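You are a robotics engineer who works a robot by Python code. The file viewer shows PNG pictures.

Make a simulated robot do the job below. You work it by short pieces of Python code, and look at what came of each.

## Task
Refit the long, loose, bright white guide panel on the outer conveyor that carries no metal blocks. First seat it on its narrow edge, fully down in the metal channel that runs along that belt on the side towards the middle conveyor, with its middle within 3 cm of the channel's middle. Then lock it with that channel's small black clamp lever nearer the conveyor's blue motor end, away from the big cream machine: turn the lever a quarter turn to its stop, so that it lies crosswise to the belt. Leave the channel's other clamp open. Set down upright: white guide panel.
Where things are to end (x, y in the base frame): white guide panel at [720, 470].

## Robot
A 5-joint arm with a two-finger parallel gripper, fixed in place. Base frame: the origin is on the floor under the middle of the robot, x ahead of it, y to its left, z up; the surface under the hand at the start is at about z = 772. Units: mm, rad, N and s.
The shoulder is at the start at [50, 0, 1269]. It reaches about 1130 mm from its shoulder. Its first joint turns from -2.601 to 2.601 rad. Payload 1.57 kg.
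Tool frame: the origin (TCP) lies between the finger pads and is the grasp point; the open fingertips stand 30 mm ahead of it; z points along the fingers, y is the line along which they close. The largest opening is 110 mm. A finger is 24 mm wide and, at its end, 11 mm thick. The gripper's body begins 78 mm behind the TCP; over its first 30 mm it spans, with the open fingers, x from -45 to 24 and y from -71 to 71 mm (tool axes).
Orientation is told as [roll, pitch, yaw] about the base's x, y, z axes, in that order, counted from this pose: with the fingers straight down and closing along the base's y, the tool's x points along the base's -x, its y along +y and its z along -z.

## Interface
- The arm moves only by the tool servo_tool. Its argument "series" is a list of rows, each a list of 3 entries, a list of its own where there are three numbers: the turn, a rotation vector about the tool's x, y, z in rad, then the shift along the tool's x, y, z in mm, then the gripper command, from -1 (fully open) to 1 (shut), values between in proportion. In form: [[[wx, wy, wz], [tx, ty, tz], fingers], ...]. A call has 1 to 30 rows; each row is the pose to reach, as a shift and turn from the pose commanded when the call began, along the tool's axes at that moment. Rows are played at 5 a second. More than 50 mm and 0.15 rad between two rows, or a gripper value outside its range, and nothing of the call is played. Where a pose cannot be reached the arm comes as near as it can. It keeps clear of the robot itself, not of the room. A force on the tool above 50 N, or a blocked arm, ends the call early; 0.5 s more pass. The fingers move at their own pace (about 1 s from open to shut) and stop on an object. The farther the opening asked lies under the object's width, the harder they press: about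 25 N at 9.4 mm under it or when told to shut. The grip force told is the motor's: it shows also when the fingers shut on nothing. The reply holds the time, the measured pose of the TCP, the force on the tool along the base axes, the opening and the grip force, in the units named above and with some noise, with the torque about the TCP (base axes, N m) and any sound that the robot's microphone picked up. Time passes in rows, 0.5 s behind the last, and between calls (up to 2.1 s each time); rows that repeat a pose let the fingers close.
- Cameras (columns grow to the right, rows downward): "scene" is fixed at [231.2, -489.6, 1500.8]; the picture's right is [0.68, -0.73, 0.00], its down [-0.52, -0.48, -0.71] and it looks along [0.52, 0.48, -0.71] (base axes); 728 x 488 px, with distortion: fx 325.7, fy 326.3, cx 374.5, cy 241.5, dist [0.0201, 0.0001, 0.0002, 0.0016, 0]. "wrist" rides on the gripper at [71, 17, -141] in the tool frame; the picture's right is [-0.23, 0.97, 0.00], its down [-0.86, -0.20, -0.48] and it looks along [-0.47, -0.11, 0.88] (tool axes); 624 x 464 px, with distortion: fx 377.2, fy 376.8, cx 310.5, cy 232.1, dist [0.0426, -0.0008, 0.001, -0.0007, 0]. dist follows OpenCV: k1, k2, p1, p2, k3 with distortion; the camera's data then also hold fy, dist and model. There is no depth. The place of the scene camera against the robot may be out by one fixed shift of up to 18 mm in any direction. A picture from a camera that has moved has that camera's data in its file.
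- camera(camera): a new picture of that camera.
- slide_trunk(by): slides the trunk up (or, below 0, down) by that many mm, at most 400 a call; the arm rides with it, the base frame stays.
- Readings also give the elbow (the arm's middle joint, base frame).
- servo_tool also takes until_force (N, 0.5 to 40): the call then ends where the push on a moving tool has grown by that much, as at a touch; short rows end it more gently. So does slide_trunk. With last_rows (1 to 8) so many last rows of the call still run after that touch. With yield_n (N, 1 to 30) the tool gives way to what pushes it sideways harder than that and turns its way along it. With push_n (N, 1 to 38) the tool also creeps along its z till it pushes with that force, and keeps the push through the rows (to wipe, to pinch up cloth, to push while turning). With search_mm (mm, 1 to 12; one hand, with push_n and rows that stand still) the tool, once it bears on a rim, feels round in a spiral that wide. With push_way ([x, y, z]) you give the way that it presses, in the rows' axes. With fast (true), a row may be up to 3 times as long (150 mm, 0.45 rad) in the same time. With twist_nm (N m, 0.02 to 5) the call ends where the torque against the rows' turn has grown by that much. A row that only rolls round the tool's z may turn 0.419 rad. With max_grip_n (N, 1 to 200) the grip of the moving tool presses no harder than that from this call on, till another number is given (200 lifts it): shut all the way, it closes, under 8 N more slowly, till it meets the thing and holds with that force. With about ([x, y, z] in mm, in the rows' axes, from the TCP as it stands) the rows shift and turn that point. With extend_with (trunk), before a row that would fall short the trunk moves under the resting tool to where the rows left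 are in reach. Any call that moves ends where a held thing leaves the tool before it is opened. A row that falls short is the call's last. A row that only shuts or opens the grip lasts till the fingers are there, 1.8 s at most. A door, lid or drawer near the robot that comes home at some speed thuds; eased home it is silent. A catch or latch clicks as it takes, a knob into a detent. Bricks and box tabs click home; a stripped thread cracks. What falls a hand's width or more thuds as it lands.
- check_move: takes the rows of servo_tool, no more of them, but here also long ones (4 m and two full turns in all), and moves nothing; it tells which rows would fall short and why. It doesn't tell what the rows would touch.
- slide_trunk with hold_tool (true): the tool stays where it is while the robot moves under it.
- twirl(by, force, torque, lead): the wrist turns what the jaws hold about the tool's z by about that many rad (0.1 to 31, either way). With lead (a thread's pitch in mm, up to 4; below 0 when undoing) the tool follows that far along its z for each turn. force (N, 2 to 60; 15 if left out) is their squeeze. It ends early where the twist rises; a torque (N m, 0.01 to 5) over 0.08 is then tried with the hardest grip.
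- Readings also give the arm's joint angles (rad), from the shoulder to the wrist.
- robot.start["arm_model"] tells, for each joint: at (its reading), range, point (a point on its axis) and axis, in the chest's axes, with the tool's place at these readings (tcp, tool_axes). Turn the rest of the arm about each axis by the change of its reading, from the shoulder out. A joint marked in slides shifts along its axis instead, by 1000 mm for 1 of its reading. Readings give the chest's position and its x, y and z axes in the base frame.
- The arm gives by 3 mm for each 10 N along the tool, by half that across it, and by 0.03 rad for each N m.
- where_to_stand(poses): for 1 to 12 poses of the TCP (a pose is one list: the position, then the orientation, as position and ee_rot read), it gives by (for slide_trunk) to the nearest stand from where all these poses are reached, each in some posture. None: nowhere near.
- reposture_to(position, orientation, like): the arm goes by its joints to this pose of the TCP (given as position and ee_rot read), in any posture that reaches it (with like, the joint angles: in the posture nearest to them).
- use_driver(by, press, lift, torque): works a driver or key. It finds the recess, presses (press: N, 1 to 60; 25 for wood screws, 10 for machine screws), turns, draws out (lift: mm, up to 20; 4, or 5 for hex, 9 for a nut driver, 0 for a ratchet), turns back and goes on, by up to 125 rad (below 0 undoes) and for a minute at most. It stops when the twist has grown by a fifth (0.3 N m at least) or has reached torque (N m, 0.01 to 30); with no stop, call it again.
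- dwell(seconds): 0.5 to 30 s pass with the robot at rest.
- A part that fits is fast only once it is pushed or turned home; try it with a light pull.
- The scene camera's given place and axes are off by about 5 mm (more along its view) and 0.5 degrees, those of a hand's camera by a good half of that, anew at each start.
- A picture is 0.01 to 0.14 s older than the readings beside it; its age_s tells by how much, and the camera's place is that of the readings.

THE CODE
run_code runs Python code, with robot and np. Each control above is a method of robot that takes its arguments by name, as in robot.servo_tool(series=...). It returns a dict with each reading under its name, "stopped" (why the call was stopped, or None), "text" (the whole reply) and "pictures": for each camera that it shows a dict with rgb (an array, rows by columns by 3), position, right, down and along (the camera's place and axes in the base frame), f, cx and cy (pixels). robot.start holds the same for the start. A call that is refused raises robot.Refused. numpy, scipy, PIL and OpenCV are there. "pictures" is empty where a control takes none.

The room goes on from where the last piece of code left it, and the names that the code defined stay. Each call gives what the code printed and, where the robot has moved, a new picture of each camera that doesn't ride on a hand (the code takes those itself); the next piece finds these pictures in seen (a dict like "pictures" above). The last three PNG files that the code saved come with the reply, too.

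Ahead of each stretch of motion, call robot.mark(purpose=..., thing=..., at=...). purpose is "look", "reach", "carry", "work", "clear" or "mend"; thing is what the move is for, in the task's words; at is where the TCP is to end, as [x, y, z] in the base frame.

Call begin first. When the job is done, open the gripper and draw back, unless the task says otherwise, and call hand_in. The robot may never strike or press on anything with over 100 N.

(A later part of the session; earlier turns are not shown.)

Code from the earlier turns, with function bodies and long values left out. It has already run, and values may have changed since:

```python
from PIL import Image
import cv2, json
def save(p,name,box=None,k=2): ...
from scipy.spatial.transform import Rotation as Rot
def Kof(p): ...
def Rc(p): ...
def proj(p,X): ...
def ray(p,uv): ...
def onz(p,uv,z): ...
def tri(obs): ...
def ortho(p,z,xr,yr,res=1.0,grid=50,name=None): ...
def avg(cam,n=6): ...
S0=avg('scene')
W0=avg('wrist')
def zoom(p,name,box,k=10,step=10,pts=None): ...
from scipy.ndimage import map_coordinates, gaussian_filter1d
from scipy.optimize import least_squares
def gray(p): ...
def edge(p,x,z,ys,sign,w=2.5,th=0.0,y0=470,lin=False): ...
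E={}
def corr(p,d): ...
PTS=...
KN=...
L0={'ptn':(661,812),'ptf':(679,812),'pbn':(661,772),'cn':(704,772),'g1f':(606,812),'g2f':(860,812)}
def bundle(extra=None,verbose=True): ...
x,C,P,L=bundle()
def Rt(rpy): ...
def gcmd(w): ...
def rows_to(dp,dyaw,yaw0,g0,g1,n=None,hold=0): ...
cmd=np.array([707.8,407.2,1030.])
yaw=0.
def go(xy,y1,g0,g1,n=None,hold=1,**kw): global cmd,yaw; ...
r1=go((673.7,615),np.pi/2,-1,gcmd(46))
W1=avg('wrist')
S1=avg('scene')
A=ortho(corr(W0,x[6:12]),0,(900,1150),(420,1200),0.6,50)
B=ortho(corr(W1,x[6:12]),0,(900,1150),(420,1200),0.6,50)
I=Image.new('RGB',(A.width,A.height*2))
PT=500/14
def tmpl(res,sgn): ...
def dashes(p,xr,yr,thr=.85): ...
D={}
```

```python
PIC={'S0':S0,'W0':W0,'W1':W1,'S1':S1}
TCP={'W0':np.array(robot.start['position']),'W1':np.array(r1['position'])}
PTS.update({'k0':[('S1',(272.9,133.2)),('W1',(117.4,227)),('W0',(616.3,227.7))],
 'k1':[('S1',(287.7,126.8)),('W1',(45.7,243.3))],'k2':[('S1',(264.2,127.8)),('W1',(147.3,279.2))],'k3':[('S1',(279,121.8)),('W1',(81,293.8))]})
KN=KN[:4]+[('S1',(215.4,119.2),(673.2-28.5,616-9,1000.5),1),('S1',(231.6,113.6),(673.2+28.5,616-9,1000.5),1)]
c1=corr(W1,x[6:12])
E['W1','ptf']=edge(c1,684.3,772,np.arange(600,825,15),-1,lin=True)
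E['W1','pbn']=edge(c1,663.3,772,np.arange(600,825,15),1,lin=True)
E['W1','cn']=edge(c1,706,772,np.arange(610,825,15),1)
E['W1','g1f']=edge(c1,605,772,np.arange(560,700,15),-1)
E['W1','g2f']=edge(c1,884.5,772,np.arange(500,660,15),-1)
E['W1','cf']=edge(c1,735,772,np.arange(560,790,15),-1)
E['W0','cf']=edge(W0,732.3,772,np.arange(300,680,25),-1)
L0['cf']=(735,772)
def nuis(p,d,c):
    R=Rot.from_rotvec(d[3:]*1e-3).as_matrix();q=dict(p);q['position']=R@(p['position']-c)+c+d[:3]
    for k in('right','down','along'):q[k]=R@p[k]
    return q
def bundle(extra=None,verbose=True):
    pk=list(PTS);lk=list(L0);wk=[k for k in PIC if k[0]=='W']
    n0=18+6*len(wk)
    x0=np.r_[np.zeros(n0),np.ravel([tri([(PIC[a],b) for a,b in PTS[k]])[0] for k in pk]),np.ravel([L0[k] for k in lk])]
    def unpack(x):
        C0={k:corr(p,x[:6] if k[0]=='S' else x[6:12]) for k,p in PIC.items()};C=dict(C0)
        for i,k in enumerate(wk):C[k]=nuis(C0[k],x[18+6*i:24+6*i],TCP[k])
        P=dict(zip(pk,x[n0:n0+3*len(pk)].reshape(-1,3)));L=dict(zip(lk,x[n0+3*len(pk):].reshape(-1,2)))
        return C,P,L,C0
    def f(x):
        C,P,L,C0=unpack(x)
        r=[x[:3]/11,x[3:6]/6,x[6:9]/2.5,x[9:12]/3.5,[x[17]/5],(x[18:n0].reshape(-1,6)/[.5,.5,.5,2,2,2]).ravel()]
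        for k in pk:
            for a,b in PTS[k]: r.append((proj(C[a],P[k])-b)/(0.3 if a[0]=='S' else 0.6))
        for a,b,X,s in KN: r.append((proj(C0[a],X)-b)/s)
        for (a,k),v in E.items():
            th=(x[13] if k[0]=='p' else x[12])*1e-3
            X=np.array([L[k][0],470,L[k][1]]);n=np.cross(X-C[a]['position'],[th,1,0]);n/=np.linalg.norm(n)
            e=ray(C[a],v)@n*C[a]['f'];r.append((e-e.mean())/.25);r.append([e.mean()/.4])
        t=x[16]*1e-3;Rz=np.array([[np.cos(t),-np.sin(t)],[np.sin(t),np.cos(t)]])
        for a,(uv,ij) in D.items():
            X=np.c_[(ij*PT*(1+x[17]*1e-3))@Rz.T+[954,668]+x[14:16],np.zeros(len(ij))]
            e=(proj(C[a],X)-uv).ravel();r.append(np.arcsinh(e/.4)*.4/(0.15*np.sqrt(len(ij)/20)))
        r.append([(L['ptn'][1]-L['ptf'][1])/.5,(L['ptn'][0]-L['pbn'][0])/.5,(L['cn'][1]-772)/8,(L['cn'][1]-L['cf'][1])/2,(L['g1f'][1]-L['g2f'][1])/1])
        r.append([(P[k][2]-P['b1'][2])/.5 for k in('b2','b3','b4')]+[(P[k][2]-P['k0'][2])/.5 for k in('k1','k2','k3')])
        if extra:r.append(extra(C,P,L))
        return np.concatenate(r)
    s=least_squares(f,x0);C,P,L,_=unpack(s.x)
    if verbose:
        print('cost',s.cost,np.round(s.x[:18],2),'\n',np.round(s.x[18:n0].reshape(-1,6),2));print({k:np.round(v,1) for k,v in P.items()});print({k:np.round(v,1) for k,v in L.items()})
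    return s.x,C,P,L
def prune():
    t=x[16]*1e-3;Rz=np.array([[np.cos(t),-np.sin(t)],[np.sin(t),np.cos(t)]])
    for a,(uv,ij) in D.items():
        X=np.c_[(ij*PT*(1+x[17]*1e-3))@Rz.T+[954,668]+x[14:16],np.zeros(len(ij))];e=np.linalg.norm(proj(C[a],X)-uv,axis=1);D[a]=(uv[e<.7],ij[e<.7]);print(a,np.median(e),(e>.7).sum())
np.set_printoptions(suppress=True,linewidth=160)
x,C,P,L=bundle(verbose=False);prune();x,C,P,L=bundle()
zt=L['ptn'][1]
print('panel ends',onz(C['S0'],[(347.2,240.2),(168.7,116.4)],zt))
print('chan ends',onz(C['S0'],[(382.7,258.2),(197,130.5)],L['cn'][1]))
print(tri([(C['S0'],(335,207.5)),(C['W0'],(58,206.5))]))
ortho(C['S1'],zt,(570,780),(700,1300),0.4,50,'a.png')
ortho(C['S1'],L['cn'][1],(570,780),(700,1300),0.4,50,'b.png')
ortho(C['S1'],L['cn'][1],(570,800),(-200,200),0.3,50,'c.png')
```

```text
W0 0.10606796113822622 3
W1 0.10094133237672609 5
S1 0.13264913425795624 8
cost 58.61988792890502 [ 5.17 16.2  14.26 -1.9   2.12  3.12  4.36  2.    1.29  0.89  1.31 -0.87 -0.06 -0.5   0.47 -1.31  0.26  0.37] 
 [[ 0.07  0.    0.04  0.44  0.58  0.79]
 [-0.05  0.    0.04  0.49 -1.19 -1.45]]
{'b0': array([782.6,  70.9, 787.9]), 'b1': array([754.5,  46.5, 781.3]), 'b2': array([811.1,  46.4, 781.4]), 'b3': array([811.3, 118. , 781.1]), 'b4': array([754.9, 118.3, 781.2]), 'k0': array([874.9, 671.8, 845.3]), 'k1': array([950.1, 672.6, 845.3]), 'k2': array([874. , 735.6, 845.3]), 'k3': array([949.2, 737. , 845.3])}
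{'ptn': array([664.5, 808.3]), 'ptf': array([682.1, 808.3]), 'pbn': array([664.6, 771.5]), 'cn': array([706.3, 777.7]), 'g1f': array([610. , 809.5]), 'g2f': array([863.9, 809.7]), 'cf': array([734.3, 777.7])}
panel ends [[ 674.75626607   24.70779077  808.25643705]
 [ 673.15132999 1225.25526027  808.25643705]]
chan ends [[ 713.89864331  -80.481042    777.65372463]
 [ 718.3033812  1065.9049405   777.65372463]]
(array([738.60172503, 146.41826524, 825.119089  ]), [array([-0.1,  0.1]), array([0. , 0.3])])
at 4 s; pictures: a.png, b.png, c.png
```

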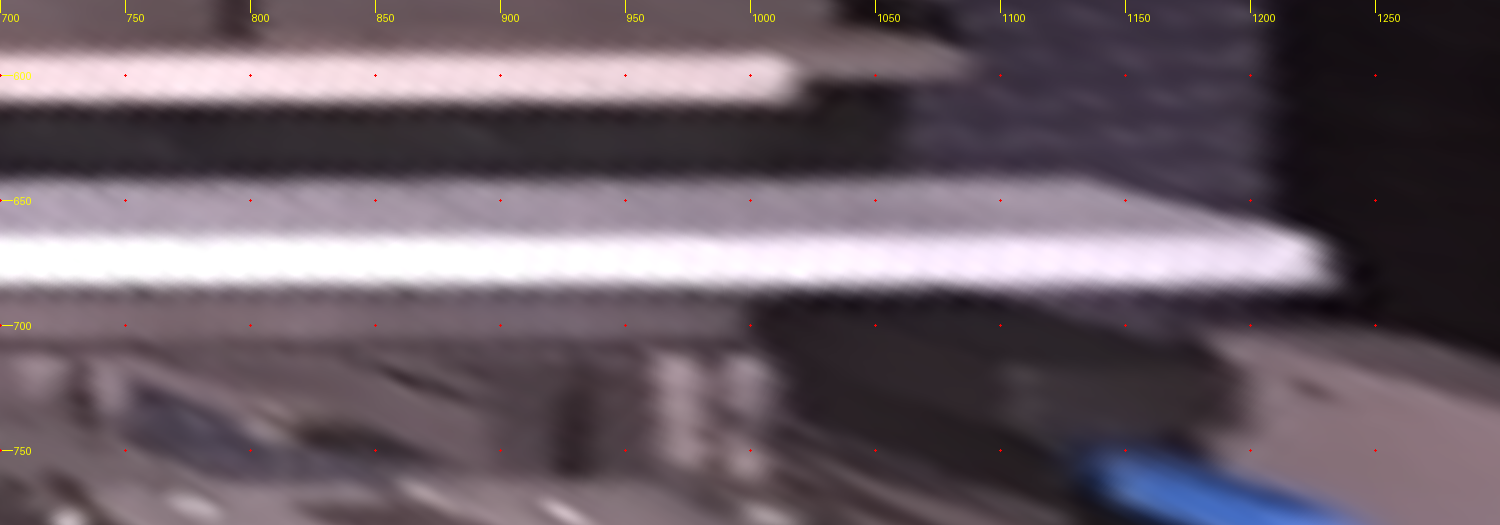

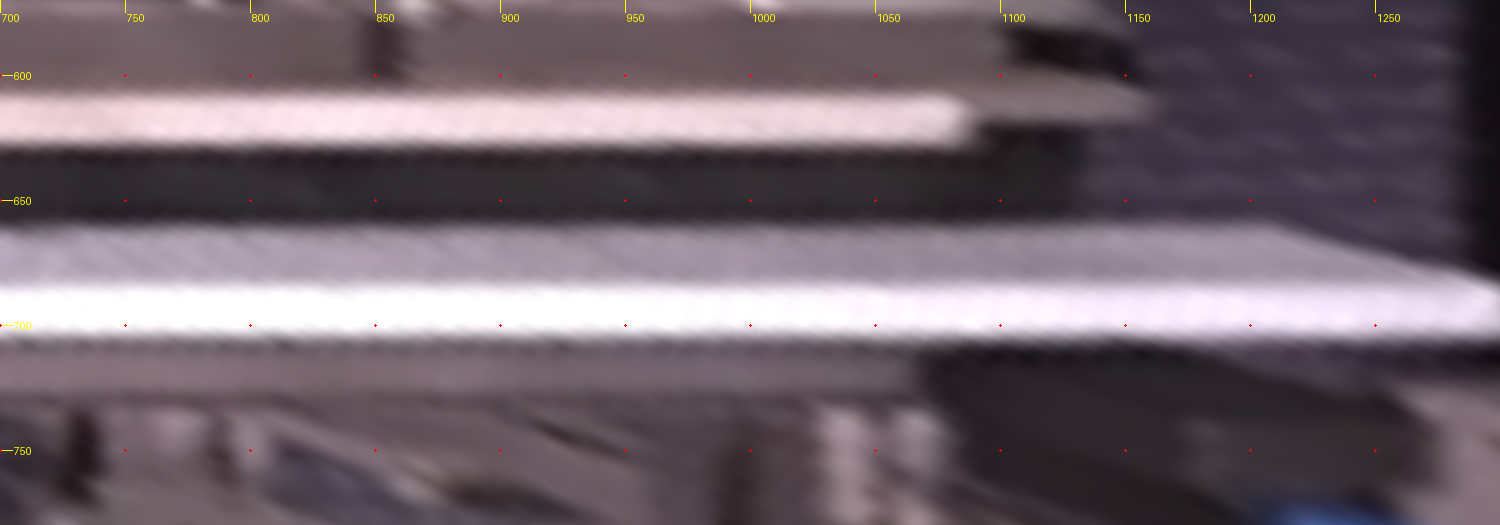

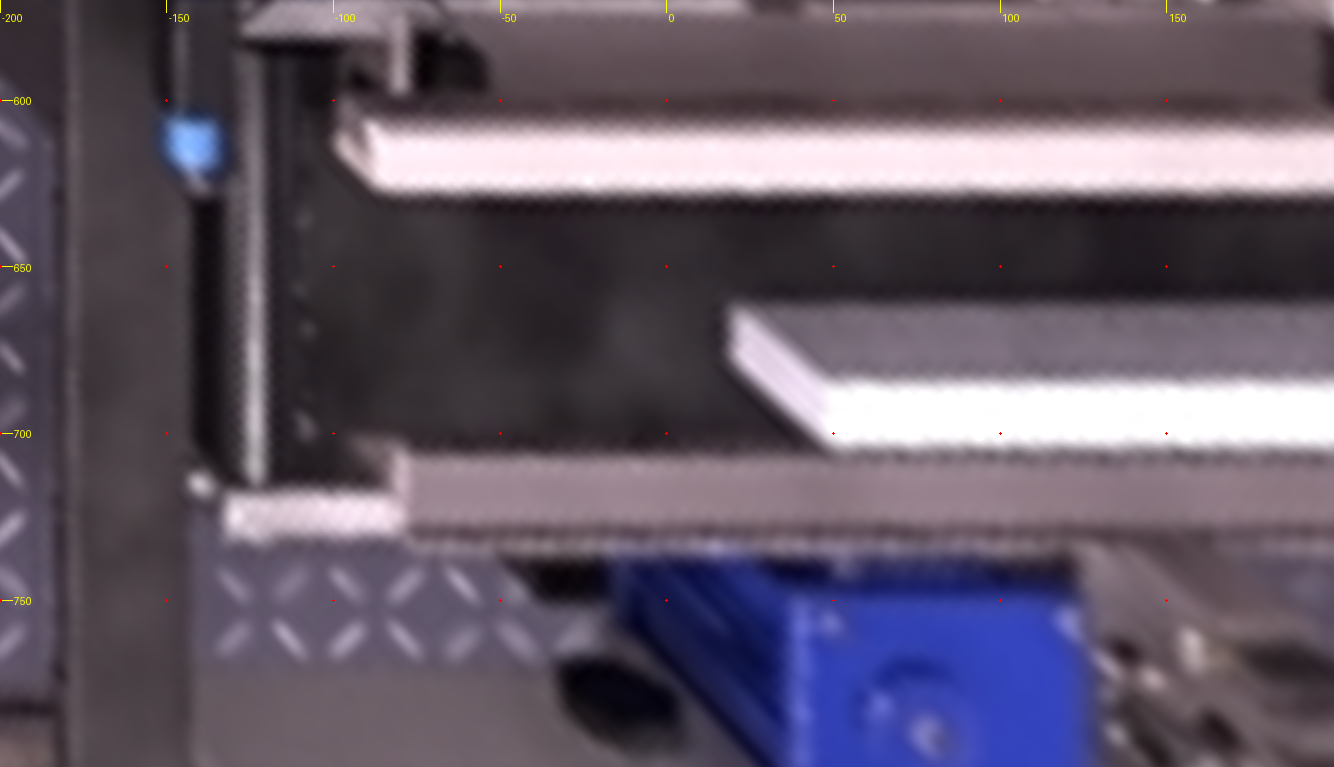

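```python
S1b=avg('scene',24);S1['rgb']=S1b['rgb'];C['S1']['rgb']=S1b['rgb']
def enh(p,g=.55,m=1.3):
    q=dict(p);q['rgb']=np.clip((p['rgb']/255.)**g*255*m-40,0,255).astype(np.uint8);return q
q=enh(C['S1'],.6,1.9)
zoom(q,'a.png',(160,90,265,150),15,pts=[[706.3,1070,778],[734.3,1070,778],[706.3,1070,808],[734.3,1070,808],[706.3+254,1070,778],[734.3+254,1070,778],[706.3+254,1070,808],[734.3+254,1070,808]])
zoom(enh(C['S1'],.7,1.3),'b.png',(355,200,475,310),11,pts=[[711,-130,772],[729,-130,772],[711+254,-130,772],[729+254,-130,772]])
zoom(enh(C['S1'],.7,1.3),'c.png',(400,135,520,215),12)
```

```text
at 4 s; pictures: a.png, b.png, c.png
```

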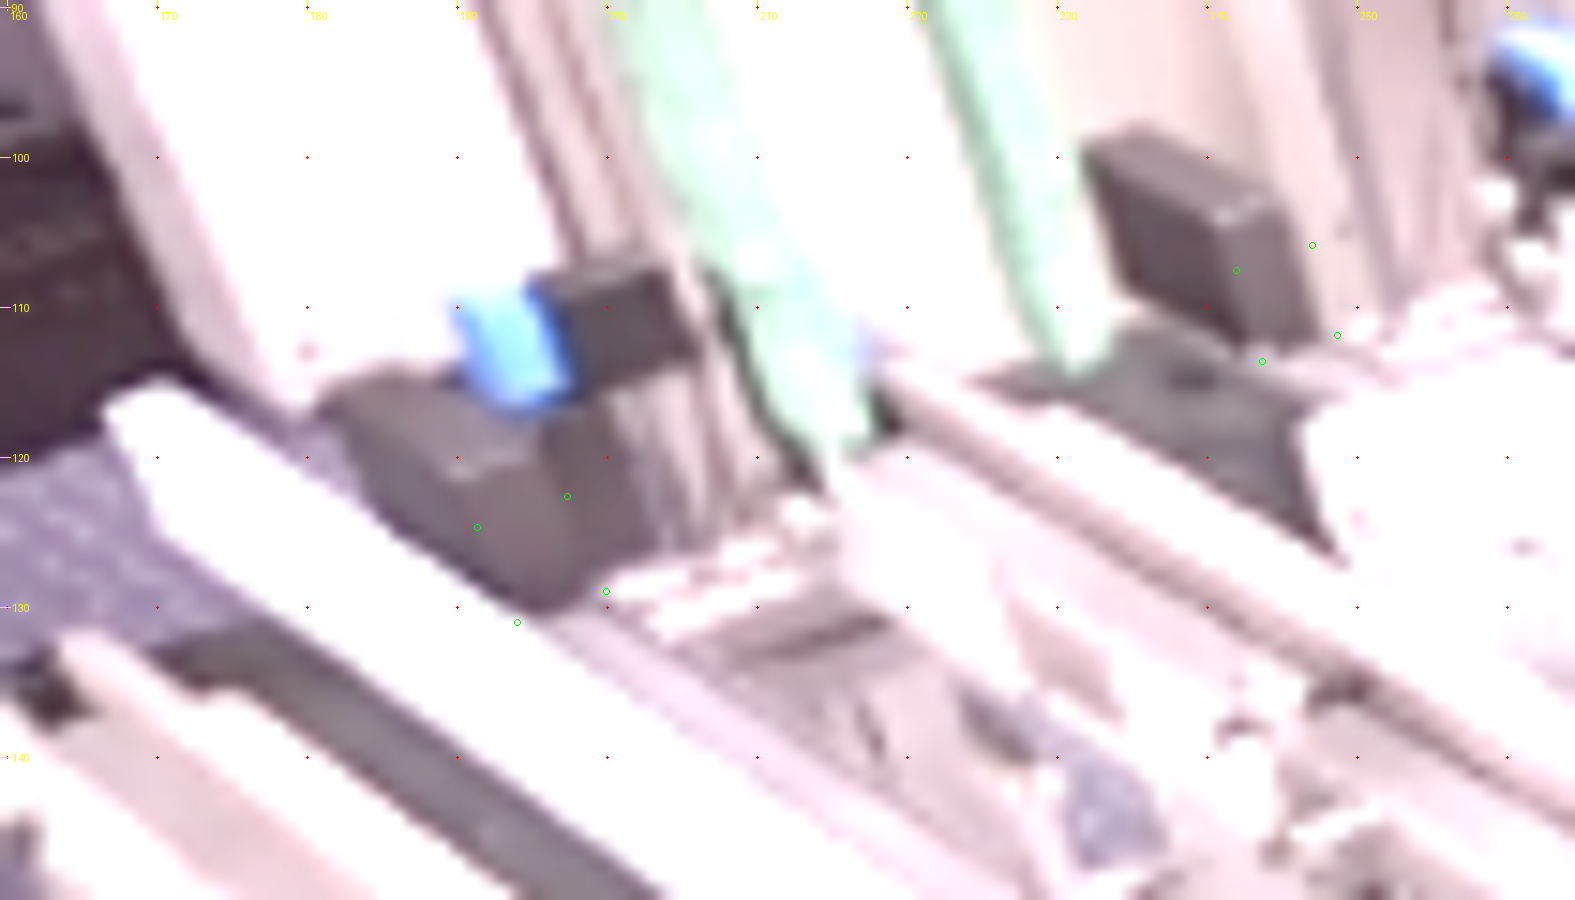

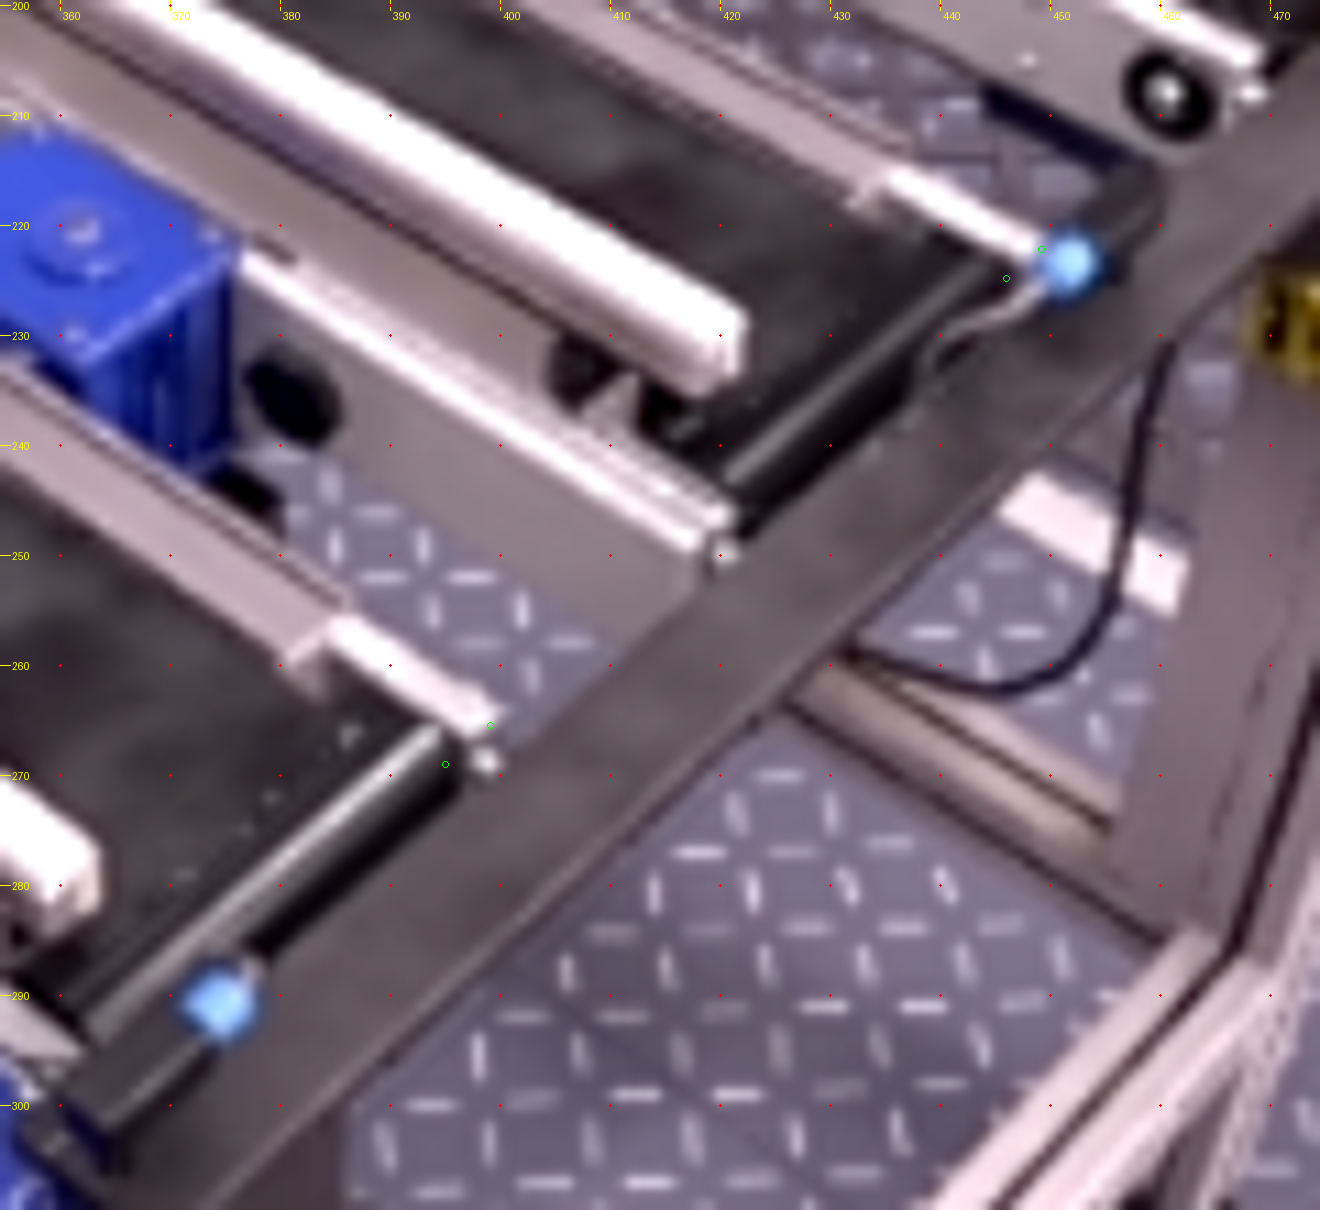

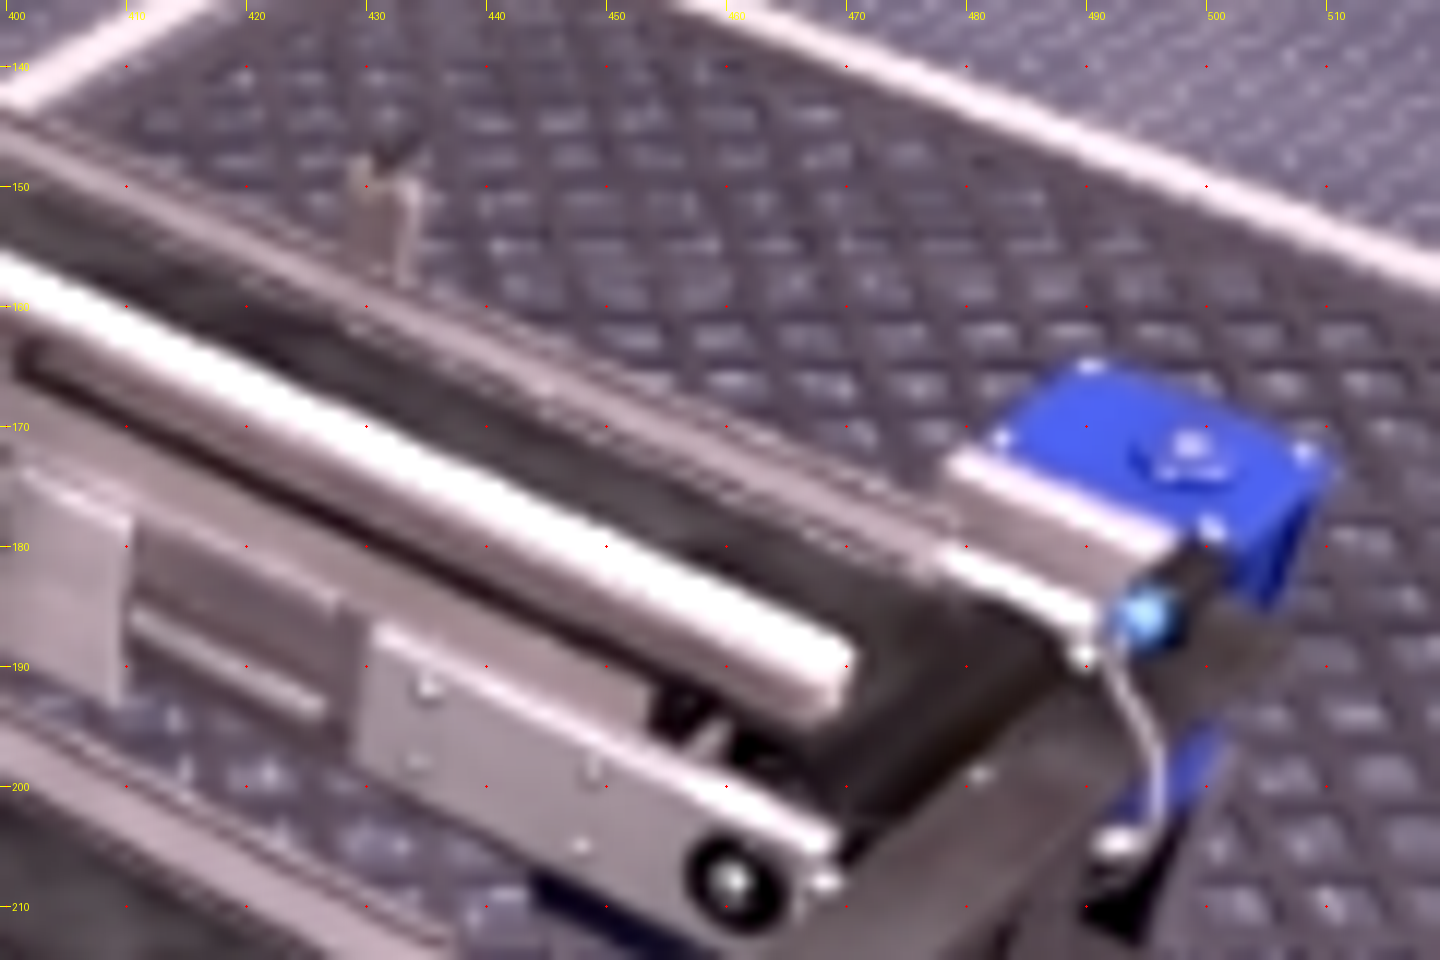

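```python
robot.mark(purpose='reach',thing='white guide panel',at=[673.3,625,814])
r2=robot.slide_trunk(by=-216.5);cmd[2]-=216.5;print(r2['text'])
W2=avg('wrist');S2=avg('scene')
c2=corr(W2,x[6:12])
save(W2,'a.png',None,2)
ortho(c2,777.7,(590,760),(520,690),0.15,10,'b.png')
```

```text
time: 6.7
position: [673.9, 615.5, 813.4]
ee_rot: [0.003, 0.003, 1.573]
force: [-0.3, -0.2, -0.5]
torque: [0.01, 0.01, 0.02]
grip_width: 46.1
finger_force: 0.0
joint angles: [-0.778, 0.0, 0.0, 0.356, 0.0, -1.573, -0.792]
elbow: [603.9, 543.1, 1050.7]
trunk travel left (down, up): [-547.0, 423.0]
chest position: [0.9, -0.4, 1052.0]
chest axes: [[1.0, 0.0, 0.0001], [0.0, 1.0, 0.0], [-0.0001, 0.0, 1.0]]
at 7 s; pictures: scene, a.png, b.png
```

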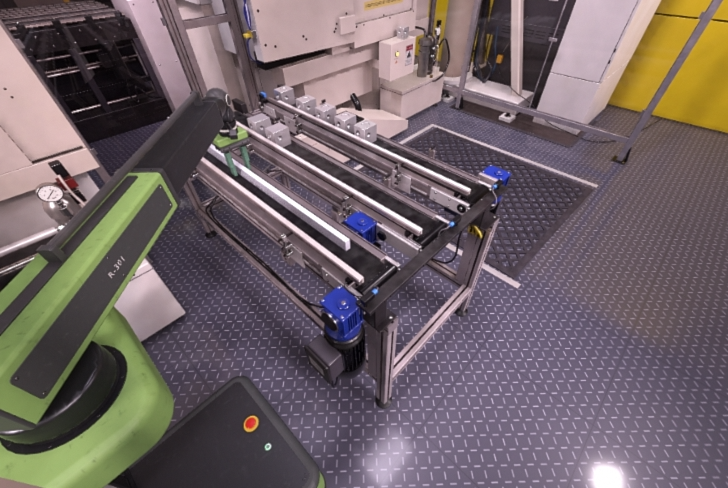

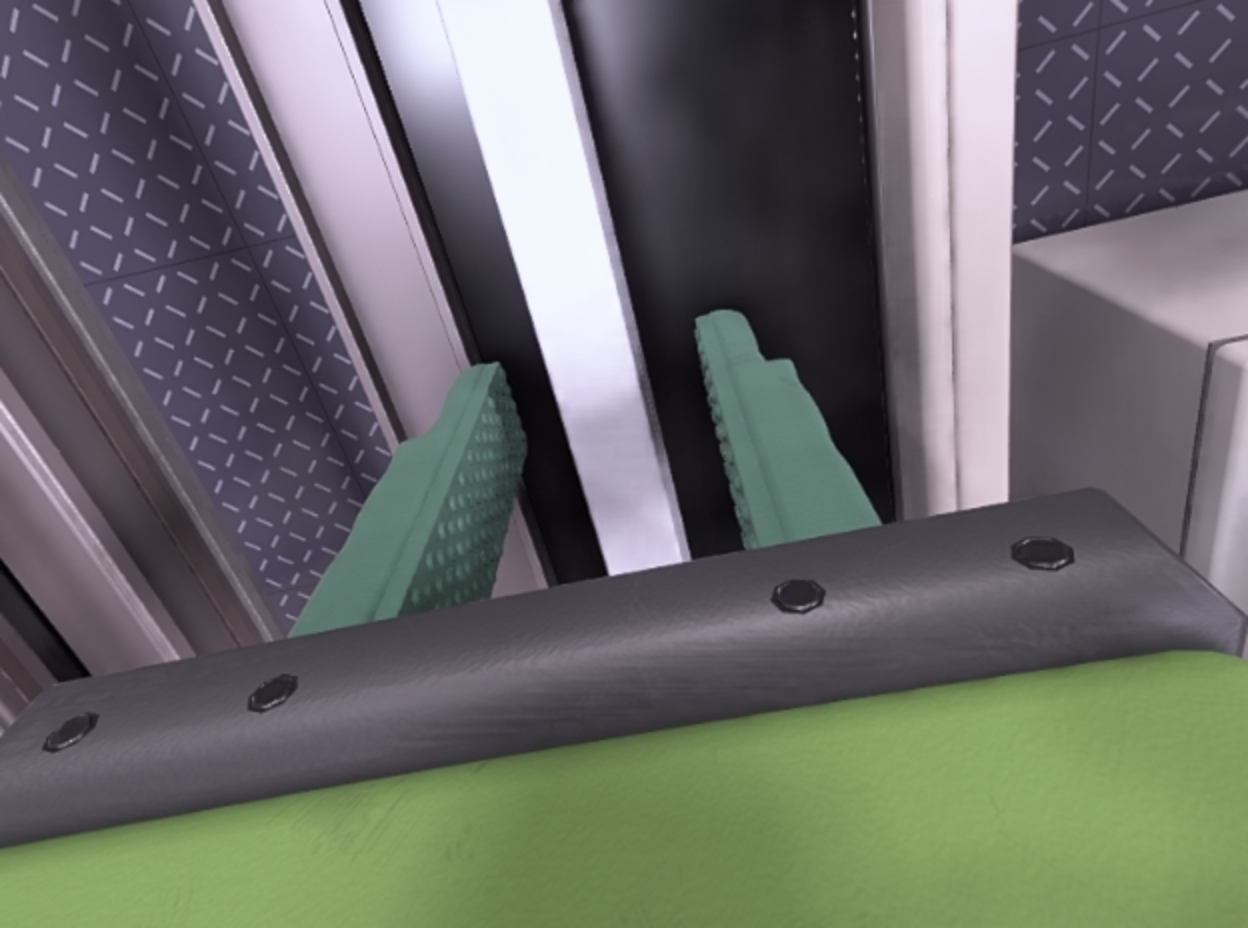

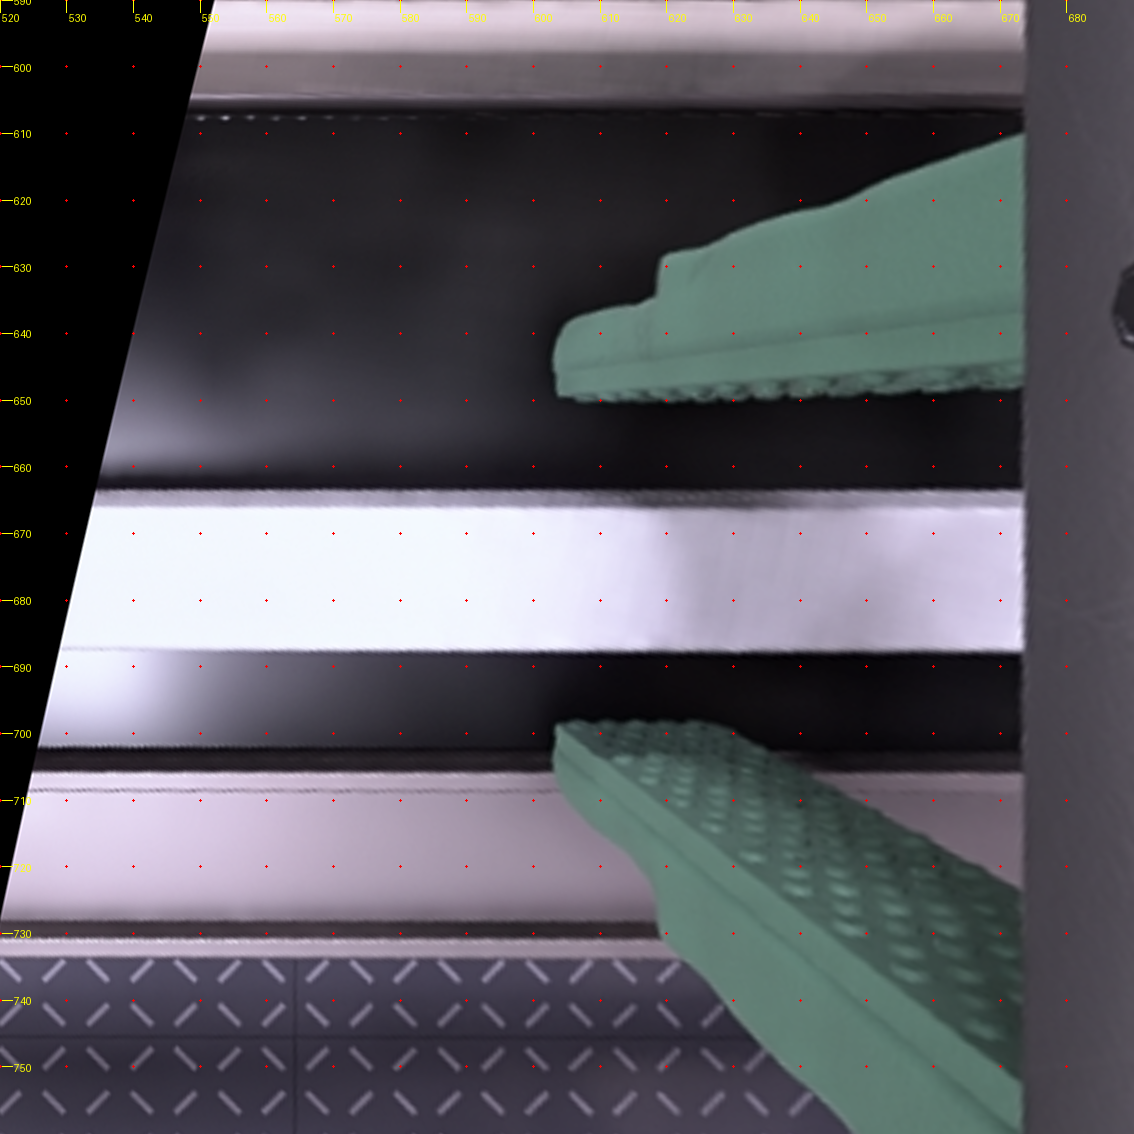

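```python
def addfloor(k,raw,c,xr,yr):
    d=dashes(c,xr,yr,.8);o=np.array([954,668])+x[14:16];ij=np.round((d[:,:2]-o)/PT);e=d[:,:2]-o-ij*PT
    par=(ij.sum(1)%2*2-1)*d[:,2];ok=(par==1)&(np.linalg.norm(e-np.median(e,0),axis=1)<5)
    print(k,len(d),ok.sum(),np.round(e[ok].mean(0),1),np.round(e[ok].std(0),1))
    D[k]=(proj(c,np.c_[d[ok,:2],np.zeros(ok.sum())]),ij[ok])
PIC['W2']=W2;TCP['W2']=np.array(r2['position']);addfloor('W2',W2,c2,(-400,1500),(350,1400))
ys=np.arange(548,668,8)
E['W2','ptf']=edge(c2,687.6,777.7,np.arange(575,668,8),-1,lin=True)
E['W2','ptn']=edge(c2,666,777.7,ys,1,lin=True)
E['W2','pbn']=edge(c2,663.5,777.7,ys,1,lin=True)
E['W2','cn']=edge(c2,705.8,777.7,np.r_[np.arange(535,598,8),655,662,668],1,lin=True)
E['W2','cf']=edge(c2,733.6,777.7,np.arange(530,615,8),-1,lin=True)
x,C,P,L=bundle()
def prof(c,z,xr,yr,res=.05):
    g=np.array(ortho(c,z,xr,yr,res,0)).astype(float).mean(2).mean(1);return np.arange(xr[0],xr[1],res),g
def edges(c,z,xr,yr,thr=12):
    from scipy.signal import find_peaks
    xs,g=prof(c,z,xr,yr);d=gaussian_filter1d(g,2,order=1)/.05;i,_=find_peaks(np.abs(d),height=thr)
    return [(round(float(xs[j]),2),int(d[j])) for j in i]
print(edges(C['W2'],L['cn'][1],(655,740),(560,590)))
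print(C['W2']['position'])
print('dots',tri([(C['W0'],(48,204)),(C['S1'],(339.6,213.5))]),onz(C['W0'],(48,204),818),onz(C['W1'],(290.5,285.5),818))
```

```text
W2 205 163 [-0.6 -0.6] [0.7 0.5]
cost 91.5107994815317 [ 5.93 16.53 13.1  -1.96  2.02  3.05  4.27  2.62  0.32  0.4   1.57 -0.58  0.09 -0.08  0.72 -2.15  0.16  0.79] 
 [[ 0.05 -0.07 -0.19  0.09  0.01  0.32]
 [-0.21 -0.05 -0.31  0.3  -1.08 -1.72]
 [ 0.14  0.15  0.67 -0.6   0.14  0.78]]
{'b0': array([782.7,  69.9, 788.2]), 'b1': array([754.5,  45.4, 781.6]), 'b2': array([811.2,  45.3, 781.8]), 'b3': array([811.5, 117.1, 781.4]), 'b4': array([754.9, 117.3, 781.5]), 'k0': array([875.6, 671.9, 845.2]), 'k1': array([950.9, 672.7, 845.2]), 'k2': array([874.6, 735.8, 845.2]), 'k3': array([950. , 737.2, 845.2])}
{'ptn': array([664.3, 809.5]), 'ptf': array([682.1, 809.4]), 'pbn': array([664.3, 772.7]), 'cn': array([706.4, 778.9]), 'g1f': array([609.9, 810. ]), 'g2f': array([864.1, 810.2]), 'cf': array([734.2, 778.5])}
[(663.8, 188), (666.35, 99), (688.0, -226), (702.5, -47), (703.25, 23), (704.0, 14), (706.35, 213), (707.15, -22), (708.75, -68), (709.4, 59), (726.6, -15), (728.65, -96), (731.4, 175), (732.15, -32), (734.1, -121), (735.0, 19), (737.8, -19)]
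[654.12464529 545.48539486 955.79704029]
dots (array([738.41377679, 125.85309182, 811.6325131 ]), [array([0. , 0.8]), array([-0.2,  0.2])]) [735.83629787 131.65139664 818.        ] [736.43570695 797.67611365 818.        ]
at 7 s; pictures: none, as the robot has not moved
```

```python
robot.mark(purpose='reach',thing='white guide panel',at=[673.3,625,814])
t=Rt([0,0,yaw]).T@np.array([-0.2,9.0,0])
rows=[[[0,0,0],list(map(float,t*s)),gcmd(w)] for s,w in[(.3,40),(.75,33),(1,26),(1,20),(1,12),(1,0),(1,0),(1,0)]]
r3=robot.servo_tool(series=rows);cmd+=[-0.2,9,0];print(r3['text'])
W3=avg('wrist',4)
if 13<r3['grip_width']<20:
    robot.mark(purpose='carry',thing='white guide panel',at=[720.3,469,814])
    r4=robot.slide_trunk(by=24);cmd[2]+=24;print(r4['text'])
    W4=avg('wrist');S4=avg('scene');save(W4,'a.png',None,2)
    zoom(corr(S4,x[:6]),'b.png',(310,190,410,280),10)
```

```text
time: 8.7
position: [673.5, 623.6, 814.0]
ee_rot: [0.001, 0.003, 1.573]
force: [0.6, 0.0, 0.3]
mean force: [-0.4, -0.11, -0.27]
torque: [0.04, -0.04, 0.02]
grip_width: 17.8
finger_force: 24.5
joint angles: [-0.787, 0.0, 0.0, 0.363, -0.002, -1.573, -0.784]
elbow: [603.8, 552.0, 1054.7]
joints allow a turn about the tool's z of: [3.665, -2.094]
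trunk travel left (down, up): [-547.0, 423.0]
chest position: [0.9, -0.3, 1052.3]
chest axes: [[1.0, 0.0, 0.0001], [0.0, 1.0, -0.0001], [-0.0001, 0.0001, 1.0]]
time: 9.8
position: [673.0, 624.3, 839.5]
ee_rot: [0.003, 0.005, 1.573]
force: [0.3, -0.2, -8.1]
torque: [-0.06, 0.0, 0.03]
grip_width: 17.8
finger_force: 24.5
joint angles: [-0.785, 0.0, 0.0, 0.363, -0.002, -1.574, -0.785]
elbow: [602.9, 554.5, 1079.8]
trunk travel left (down, up): [-571.0, 399.0]
chest position: [1.4, 0.6, 1078.3]
chest axes: [[1.0, 0.0, -0.0005], [0.0, 1.0, -0.0006], [0.0005, 0.0006, 1.0]]
at 10 s; pictures: scene, a.png, b.png
```

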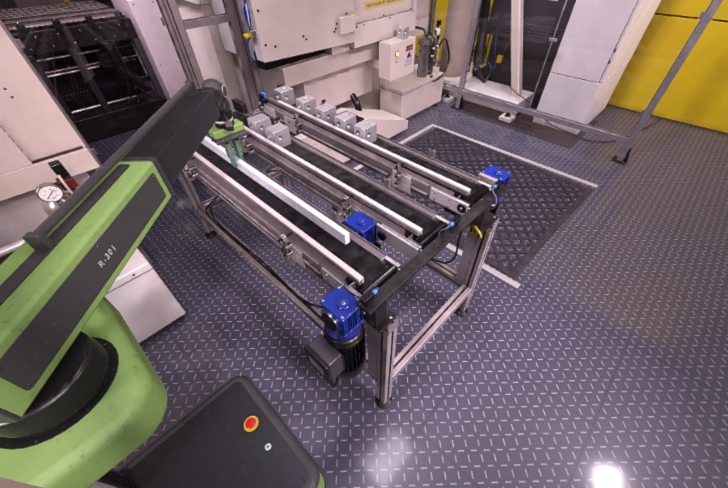

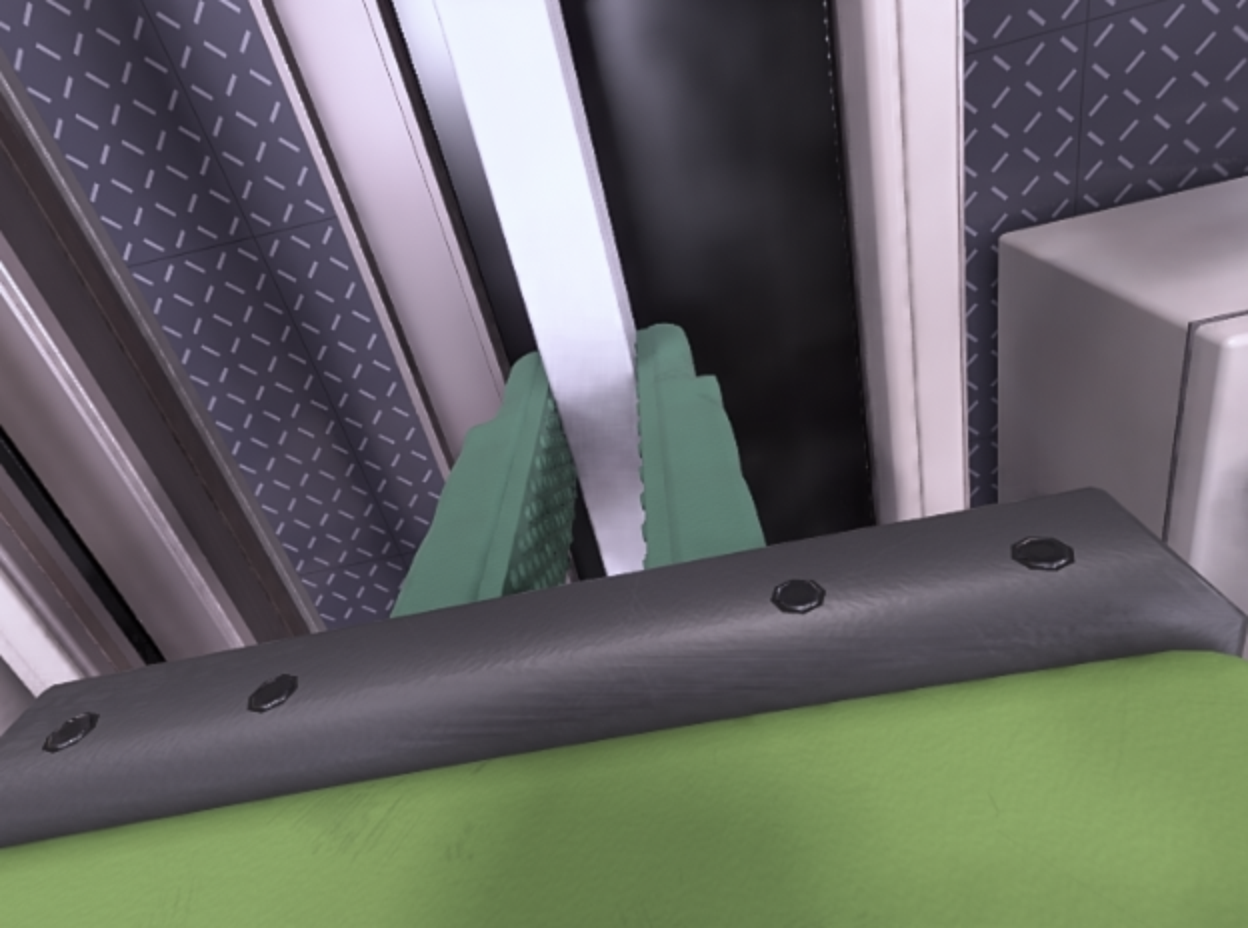

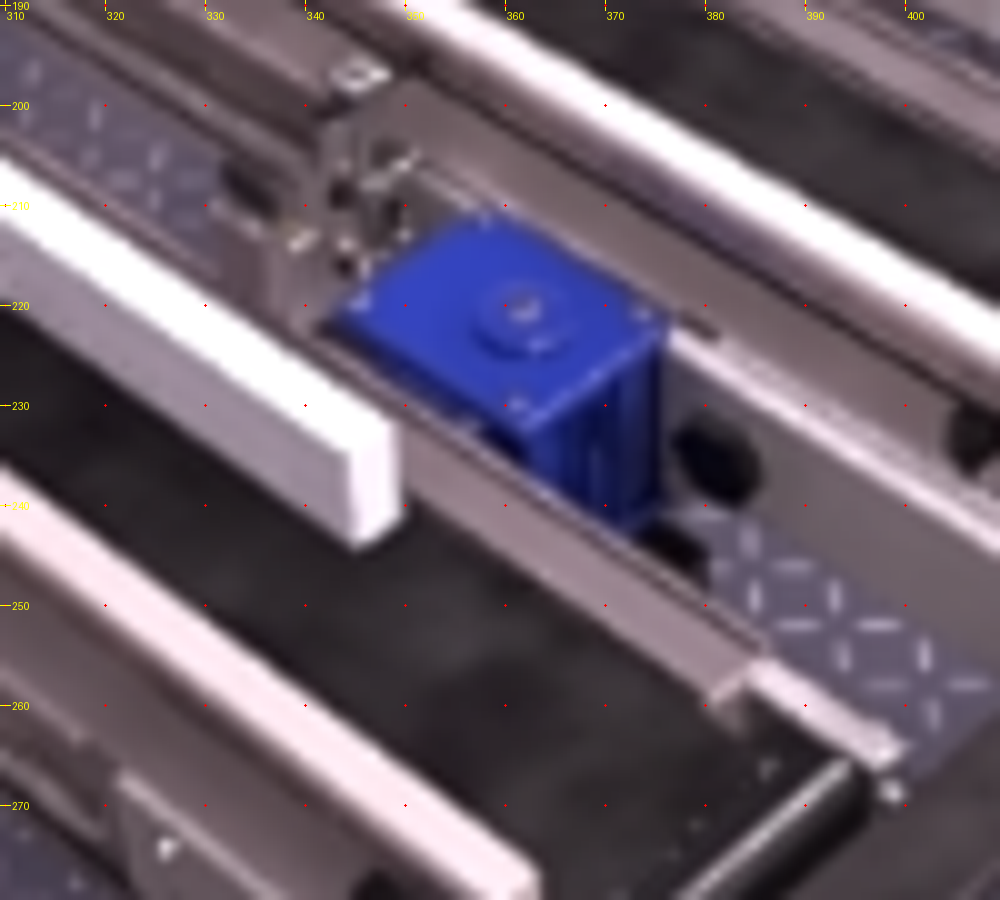

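```python
r=robot.dwell(seconds=0.5);print(r['text'])
S4=avg('scene');W4=avg('wrist')
def panel_scene(S,xc,zt,yr,n=14):
    c=corr(S,x[:6]);ys=np.linspace(*yr,n);out={}
    for k,(dx,dz,sg) in {'tn':(-8.9,0,1),'tf':(8.9,0,-1),'bn':(-8.9,-36.8,1)}.items():
        v=edge(c,xc+dx,zt+dz,ys,sg,2.0);d=ray(c,v);t=(xc+dx-c['position'][0])/d[:,0];Q=c['position']+d*t[:,None]
        cf=np.polyfit(Q[:,1]-470,Q[:,2],1);print(k,len(v),'slope mrad %.1f z470 %.1f sd %.2f'%(cf[0]*1e3,cf[1],np.std(Q[:,2]-np.polyval(cf,Q[:,1]-470))))
panel_scene(S2,673.2,809.5,(50,540));panel_scene(S4,673.2,833.5,(50,540))
def panel_wrist(W,xc,ytcp,zt):
    c=corr(W,x[6:12])
    for k,(xx,z,sg,yr) in {'ptf':(xc+8.9,zt,-1,(-55,35)),'ptn':(xc-8.9,zt,1,(-78,-25)),'pbn':(xc-8.9,zt-36.8,1,(-78,-15)),'cn':(706.4,778.7,1,(-85,-20)),'cf':(734.2,778.7,-1,(-88,-20)),'cfi':(731.3,778.7,1,(-88,-20))}.items():
        v=edge(c,xx,z,ytcp+np.arange(*yr,3),sg,2.5,lin=True)
        if len(v)<4:print(k,'none');continue
        Q=onz(c,v,z);cf=np.polyfit(Q[:,1]-ytcp,Q[:,0],1);print(k,len(v),'dx/dy mrad %.2f x@tcp %.2f sd %.3f'%(cf[0]*1e3,cf[1],np.std(Q[:,0]-np.polyval(cf,Q[:,1]-ytcp))))
panel_wrist(W2,673.2,615.5,809);print();panel_wrist(W4,673.2,624.3,834)
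```

```text
time: 10.3
position: [673.1, 624.1, 839.5]
ee_rot: [0.003, 0.005, 1.573]
force: [-0.2, 0.1, -7.4]
mean force: [-0.15, 0.16, -7.52]
torque: [-0.01, -0.02, 0.0]
grip_width: 17.8
finger_force: 25.0
joint angles: [-0.785, 0.0, 0.0, 0.363, -0.002, -1.574, -0.785]
elbow: [602.2, 556.1, 1078.3]
trunk travel left (down, up): [-571.0, 399.0]
chest position: [1.4, 0.6, 1078.3]
chest axes: [[1.0, 0.0, -0.0004], [0.0, 1.0, -0.0005], [0.0004, 0.0005, 1.0]]
tn 14 slope mrad -2.7 z470 808.7 sd 0.25
tf 14 slope mrad 1.0 z470 810.7 sd 0.25
bn 14 slope mrad -0.3 z470 772.5 sd 0.27
tn 14 slope mrad -5.8 z470 835.1 sd 0.37
tf 14 slope mrad -0.1 z470 838.8 sd 0.25
bn 14 slope mrad -2.5 z470 798.8 sd 0.18
ptf 30 dx/dy mrad -0.59 x@tcp 681.81 sd 0.031
ptn 18 dx/dy mrad 2.24 x@tcp 664.17 sd 0.022
pbn 21 dx/dy mrad 1.26 x@tcp 664.14 sd 0.030
cn 22 dx/dy mrad 0.39 x@tcp 706.11 sd 0.022
cf 23 dx/dy mrad 2.32 x@tcp 733.75 sd 0.023
cfi 23 dx/dy mrad 0.96 x@tcp 731.08 sd 0.017

ptf 5 dx/dy mrad 25.41 x@tcp 682.96 sd 0.239
ptn 17 dx/dy mrad 1.49 x@tcp 664.00 sd 0.031
pbn none
cn 22 dx/dy mrad 0.23 x@tcp 707.42 sd 0.027
cf 23 dx/dy mrad 2.69 x@tcp 735.20 sd 0.016
cfi 19 dx/dy mrad 1.74 x@tcp 732.57 sd 0.028
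at 10 s; pictures: scene
```

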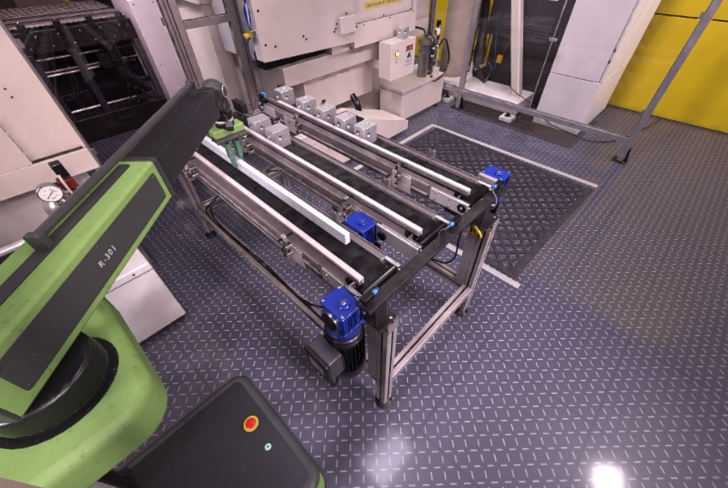

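```python
robot.mark(purpose='carry',thing='white guide panel',at=[720.3,469,814])
def ss(u,a=0,b=1):
    u=np.clip((u-a)/(b-a),0,1);return u*u*(3-2*u)
n=18;rows=[];R=Rt([0,0,yaw])
for i in range(1,n+1):
    u=i/n;dp=np.array([47.6*ss(u,.38,1),-159*ss(u,0,.66)+3.5*ss(u,.78,1),0])
    rows.append([[0,0,0],list(map(float,R.T@dp)),1])
rows+=[rows[-1]]*2
r5=robot.servo_tool(series=rows);cmd+=dp;print(r5['text'])
W5=avg('wrist');S5=avg('scene');save(W5,'a.png',None,2)
save(S5,'b.png',(150,90,420,300),5)
panel_wrist(W5,r5['position'][0],r5['position'][1],834)
panel_scene(S5,720.2,835,(-100,380))
```

```text
time: 14.3
position: [721.9, 467.7, 839.5]
ee_rot: [-0.003, -0.002, 1.57]
force: [-0.6, 0.0, -7.7]
mean force: [0.42, -0.19, -7.5]
torque: [0.0, 0.0, -0.01]
grip_width: 17.8
finger_force: 24.7
joint angles: [-0.607, 0.0, 0.0, 0.297, 0.0, -1.566, -0.963]
elbow: [639.5, 408.9, 1080.1]
joints allow a turn about the tool's z of: [3.84, -1.92]
trunk travel left (down, up): [-571.0, 399.0]
chest position: [1.4, 0.5, 1078.3]
chest axes: [[1.0, 0.0, -0.0004], [0.0, 1.0, -0.0004], [0.0004, 0.0004, 1.0]]
ptf 30 dx/dy mrad -2.47 x@tcp 731.14 sd 0.112
ptn 17 dx/dy mrad 0.61 x@tcp 713.25 sd 0.025
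pbn 20 dx/dy mrad 0.24 x@tcp 713.25 sd 0.032
cn 19 dx/dy mrad -0.40 x@tcp 705.93 sd 0.029
cf 18 dx/dy mrad -10.66 x@tcp 733.70 sd 0.657
cfi 18 dx/dy mrad -9.12 x@tcp 731.12 sd 0.573
tn 14 slope mrad 1.9 z470 837.1 sd 0.26
tf 14 slope mrad 5.6 z470 840.7 sd 0.23
bn 13 slope mrad 2.6 z470 801.5 sd 0.19
at 14 s; pictures: scene, a.png, b.png
```

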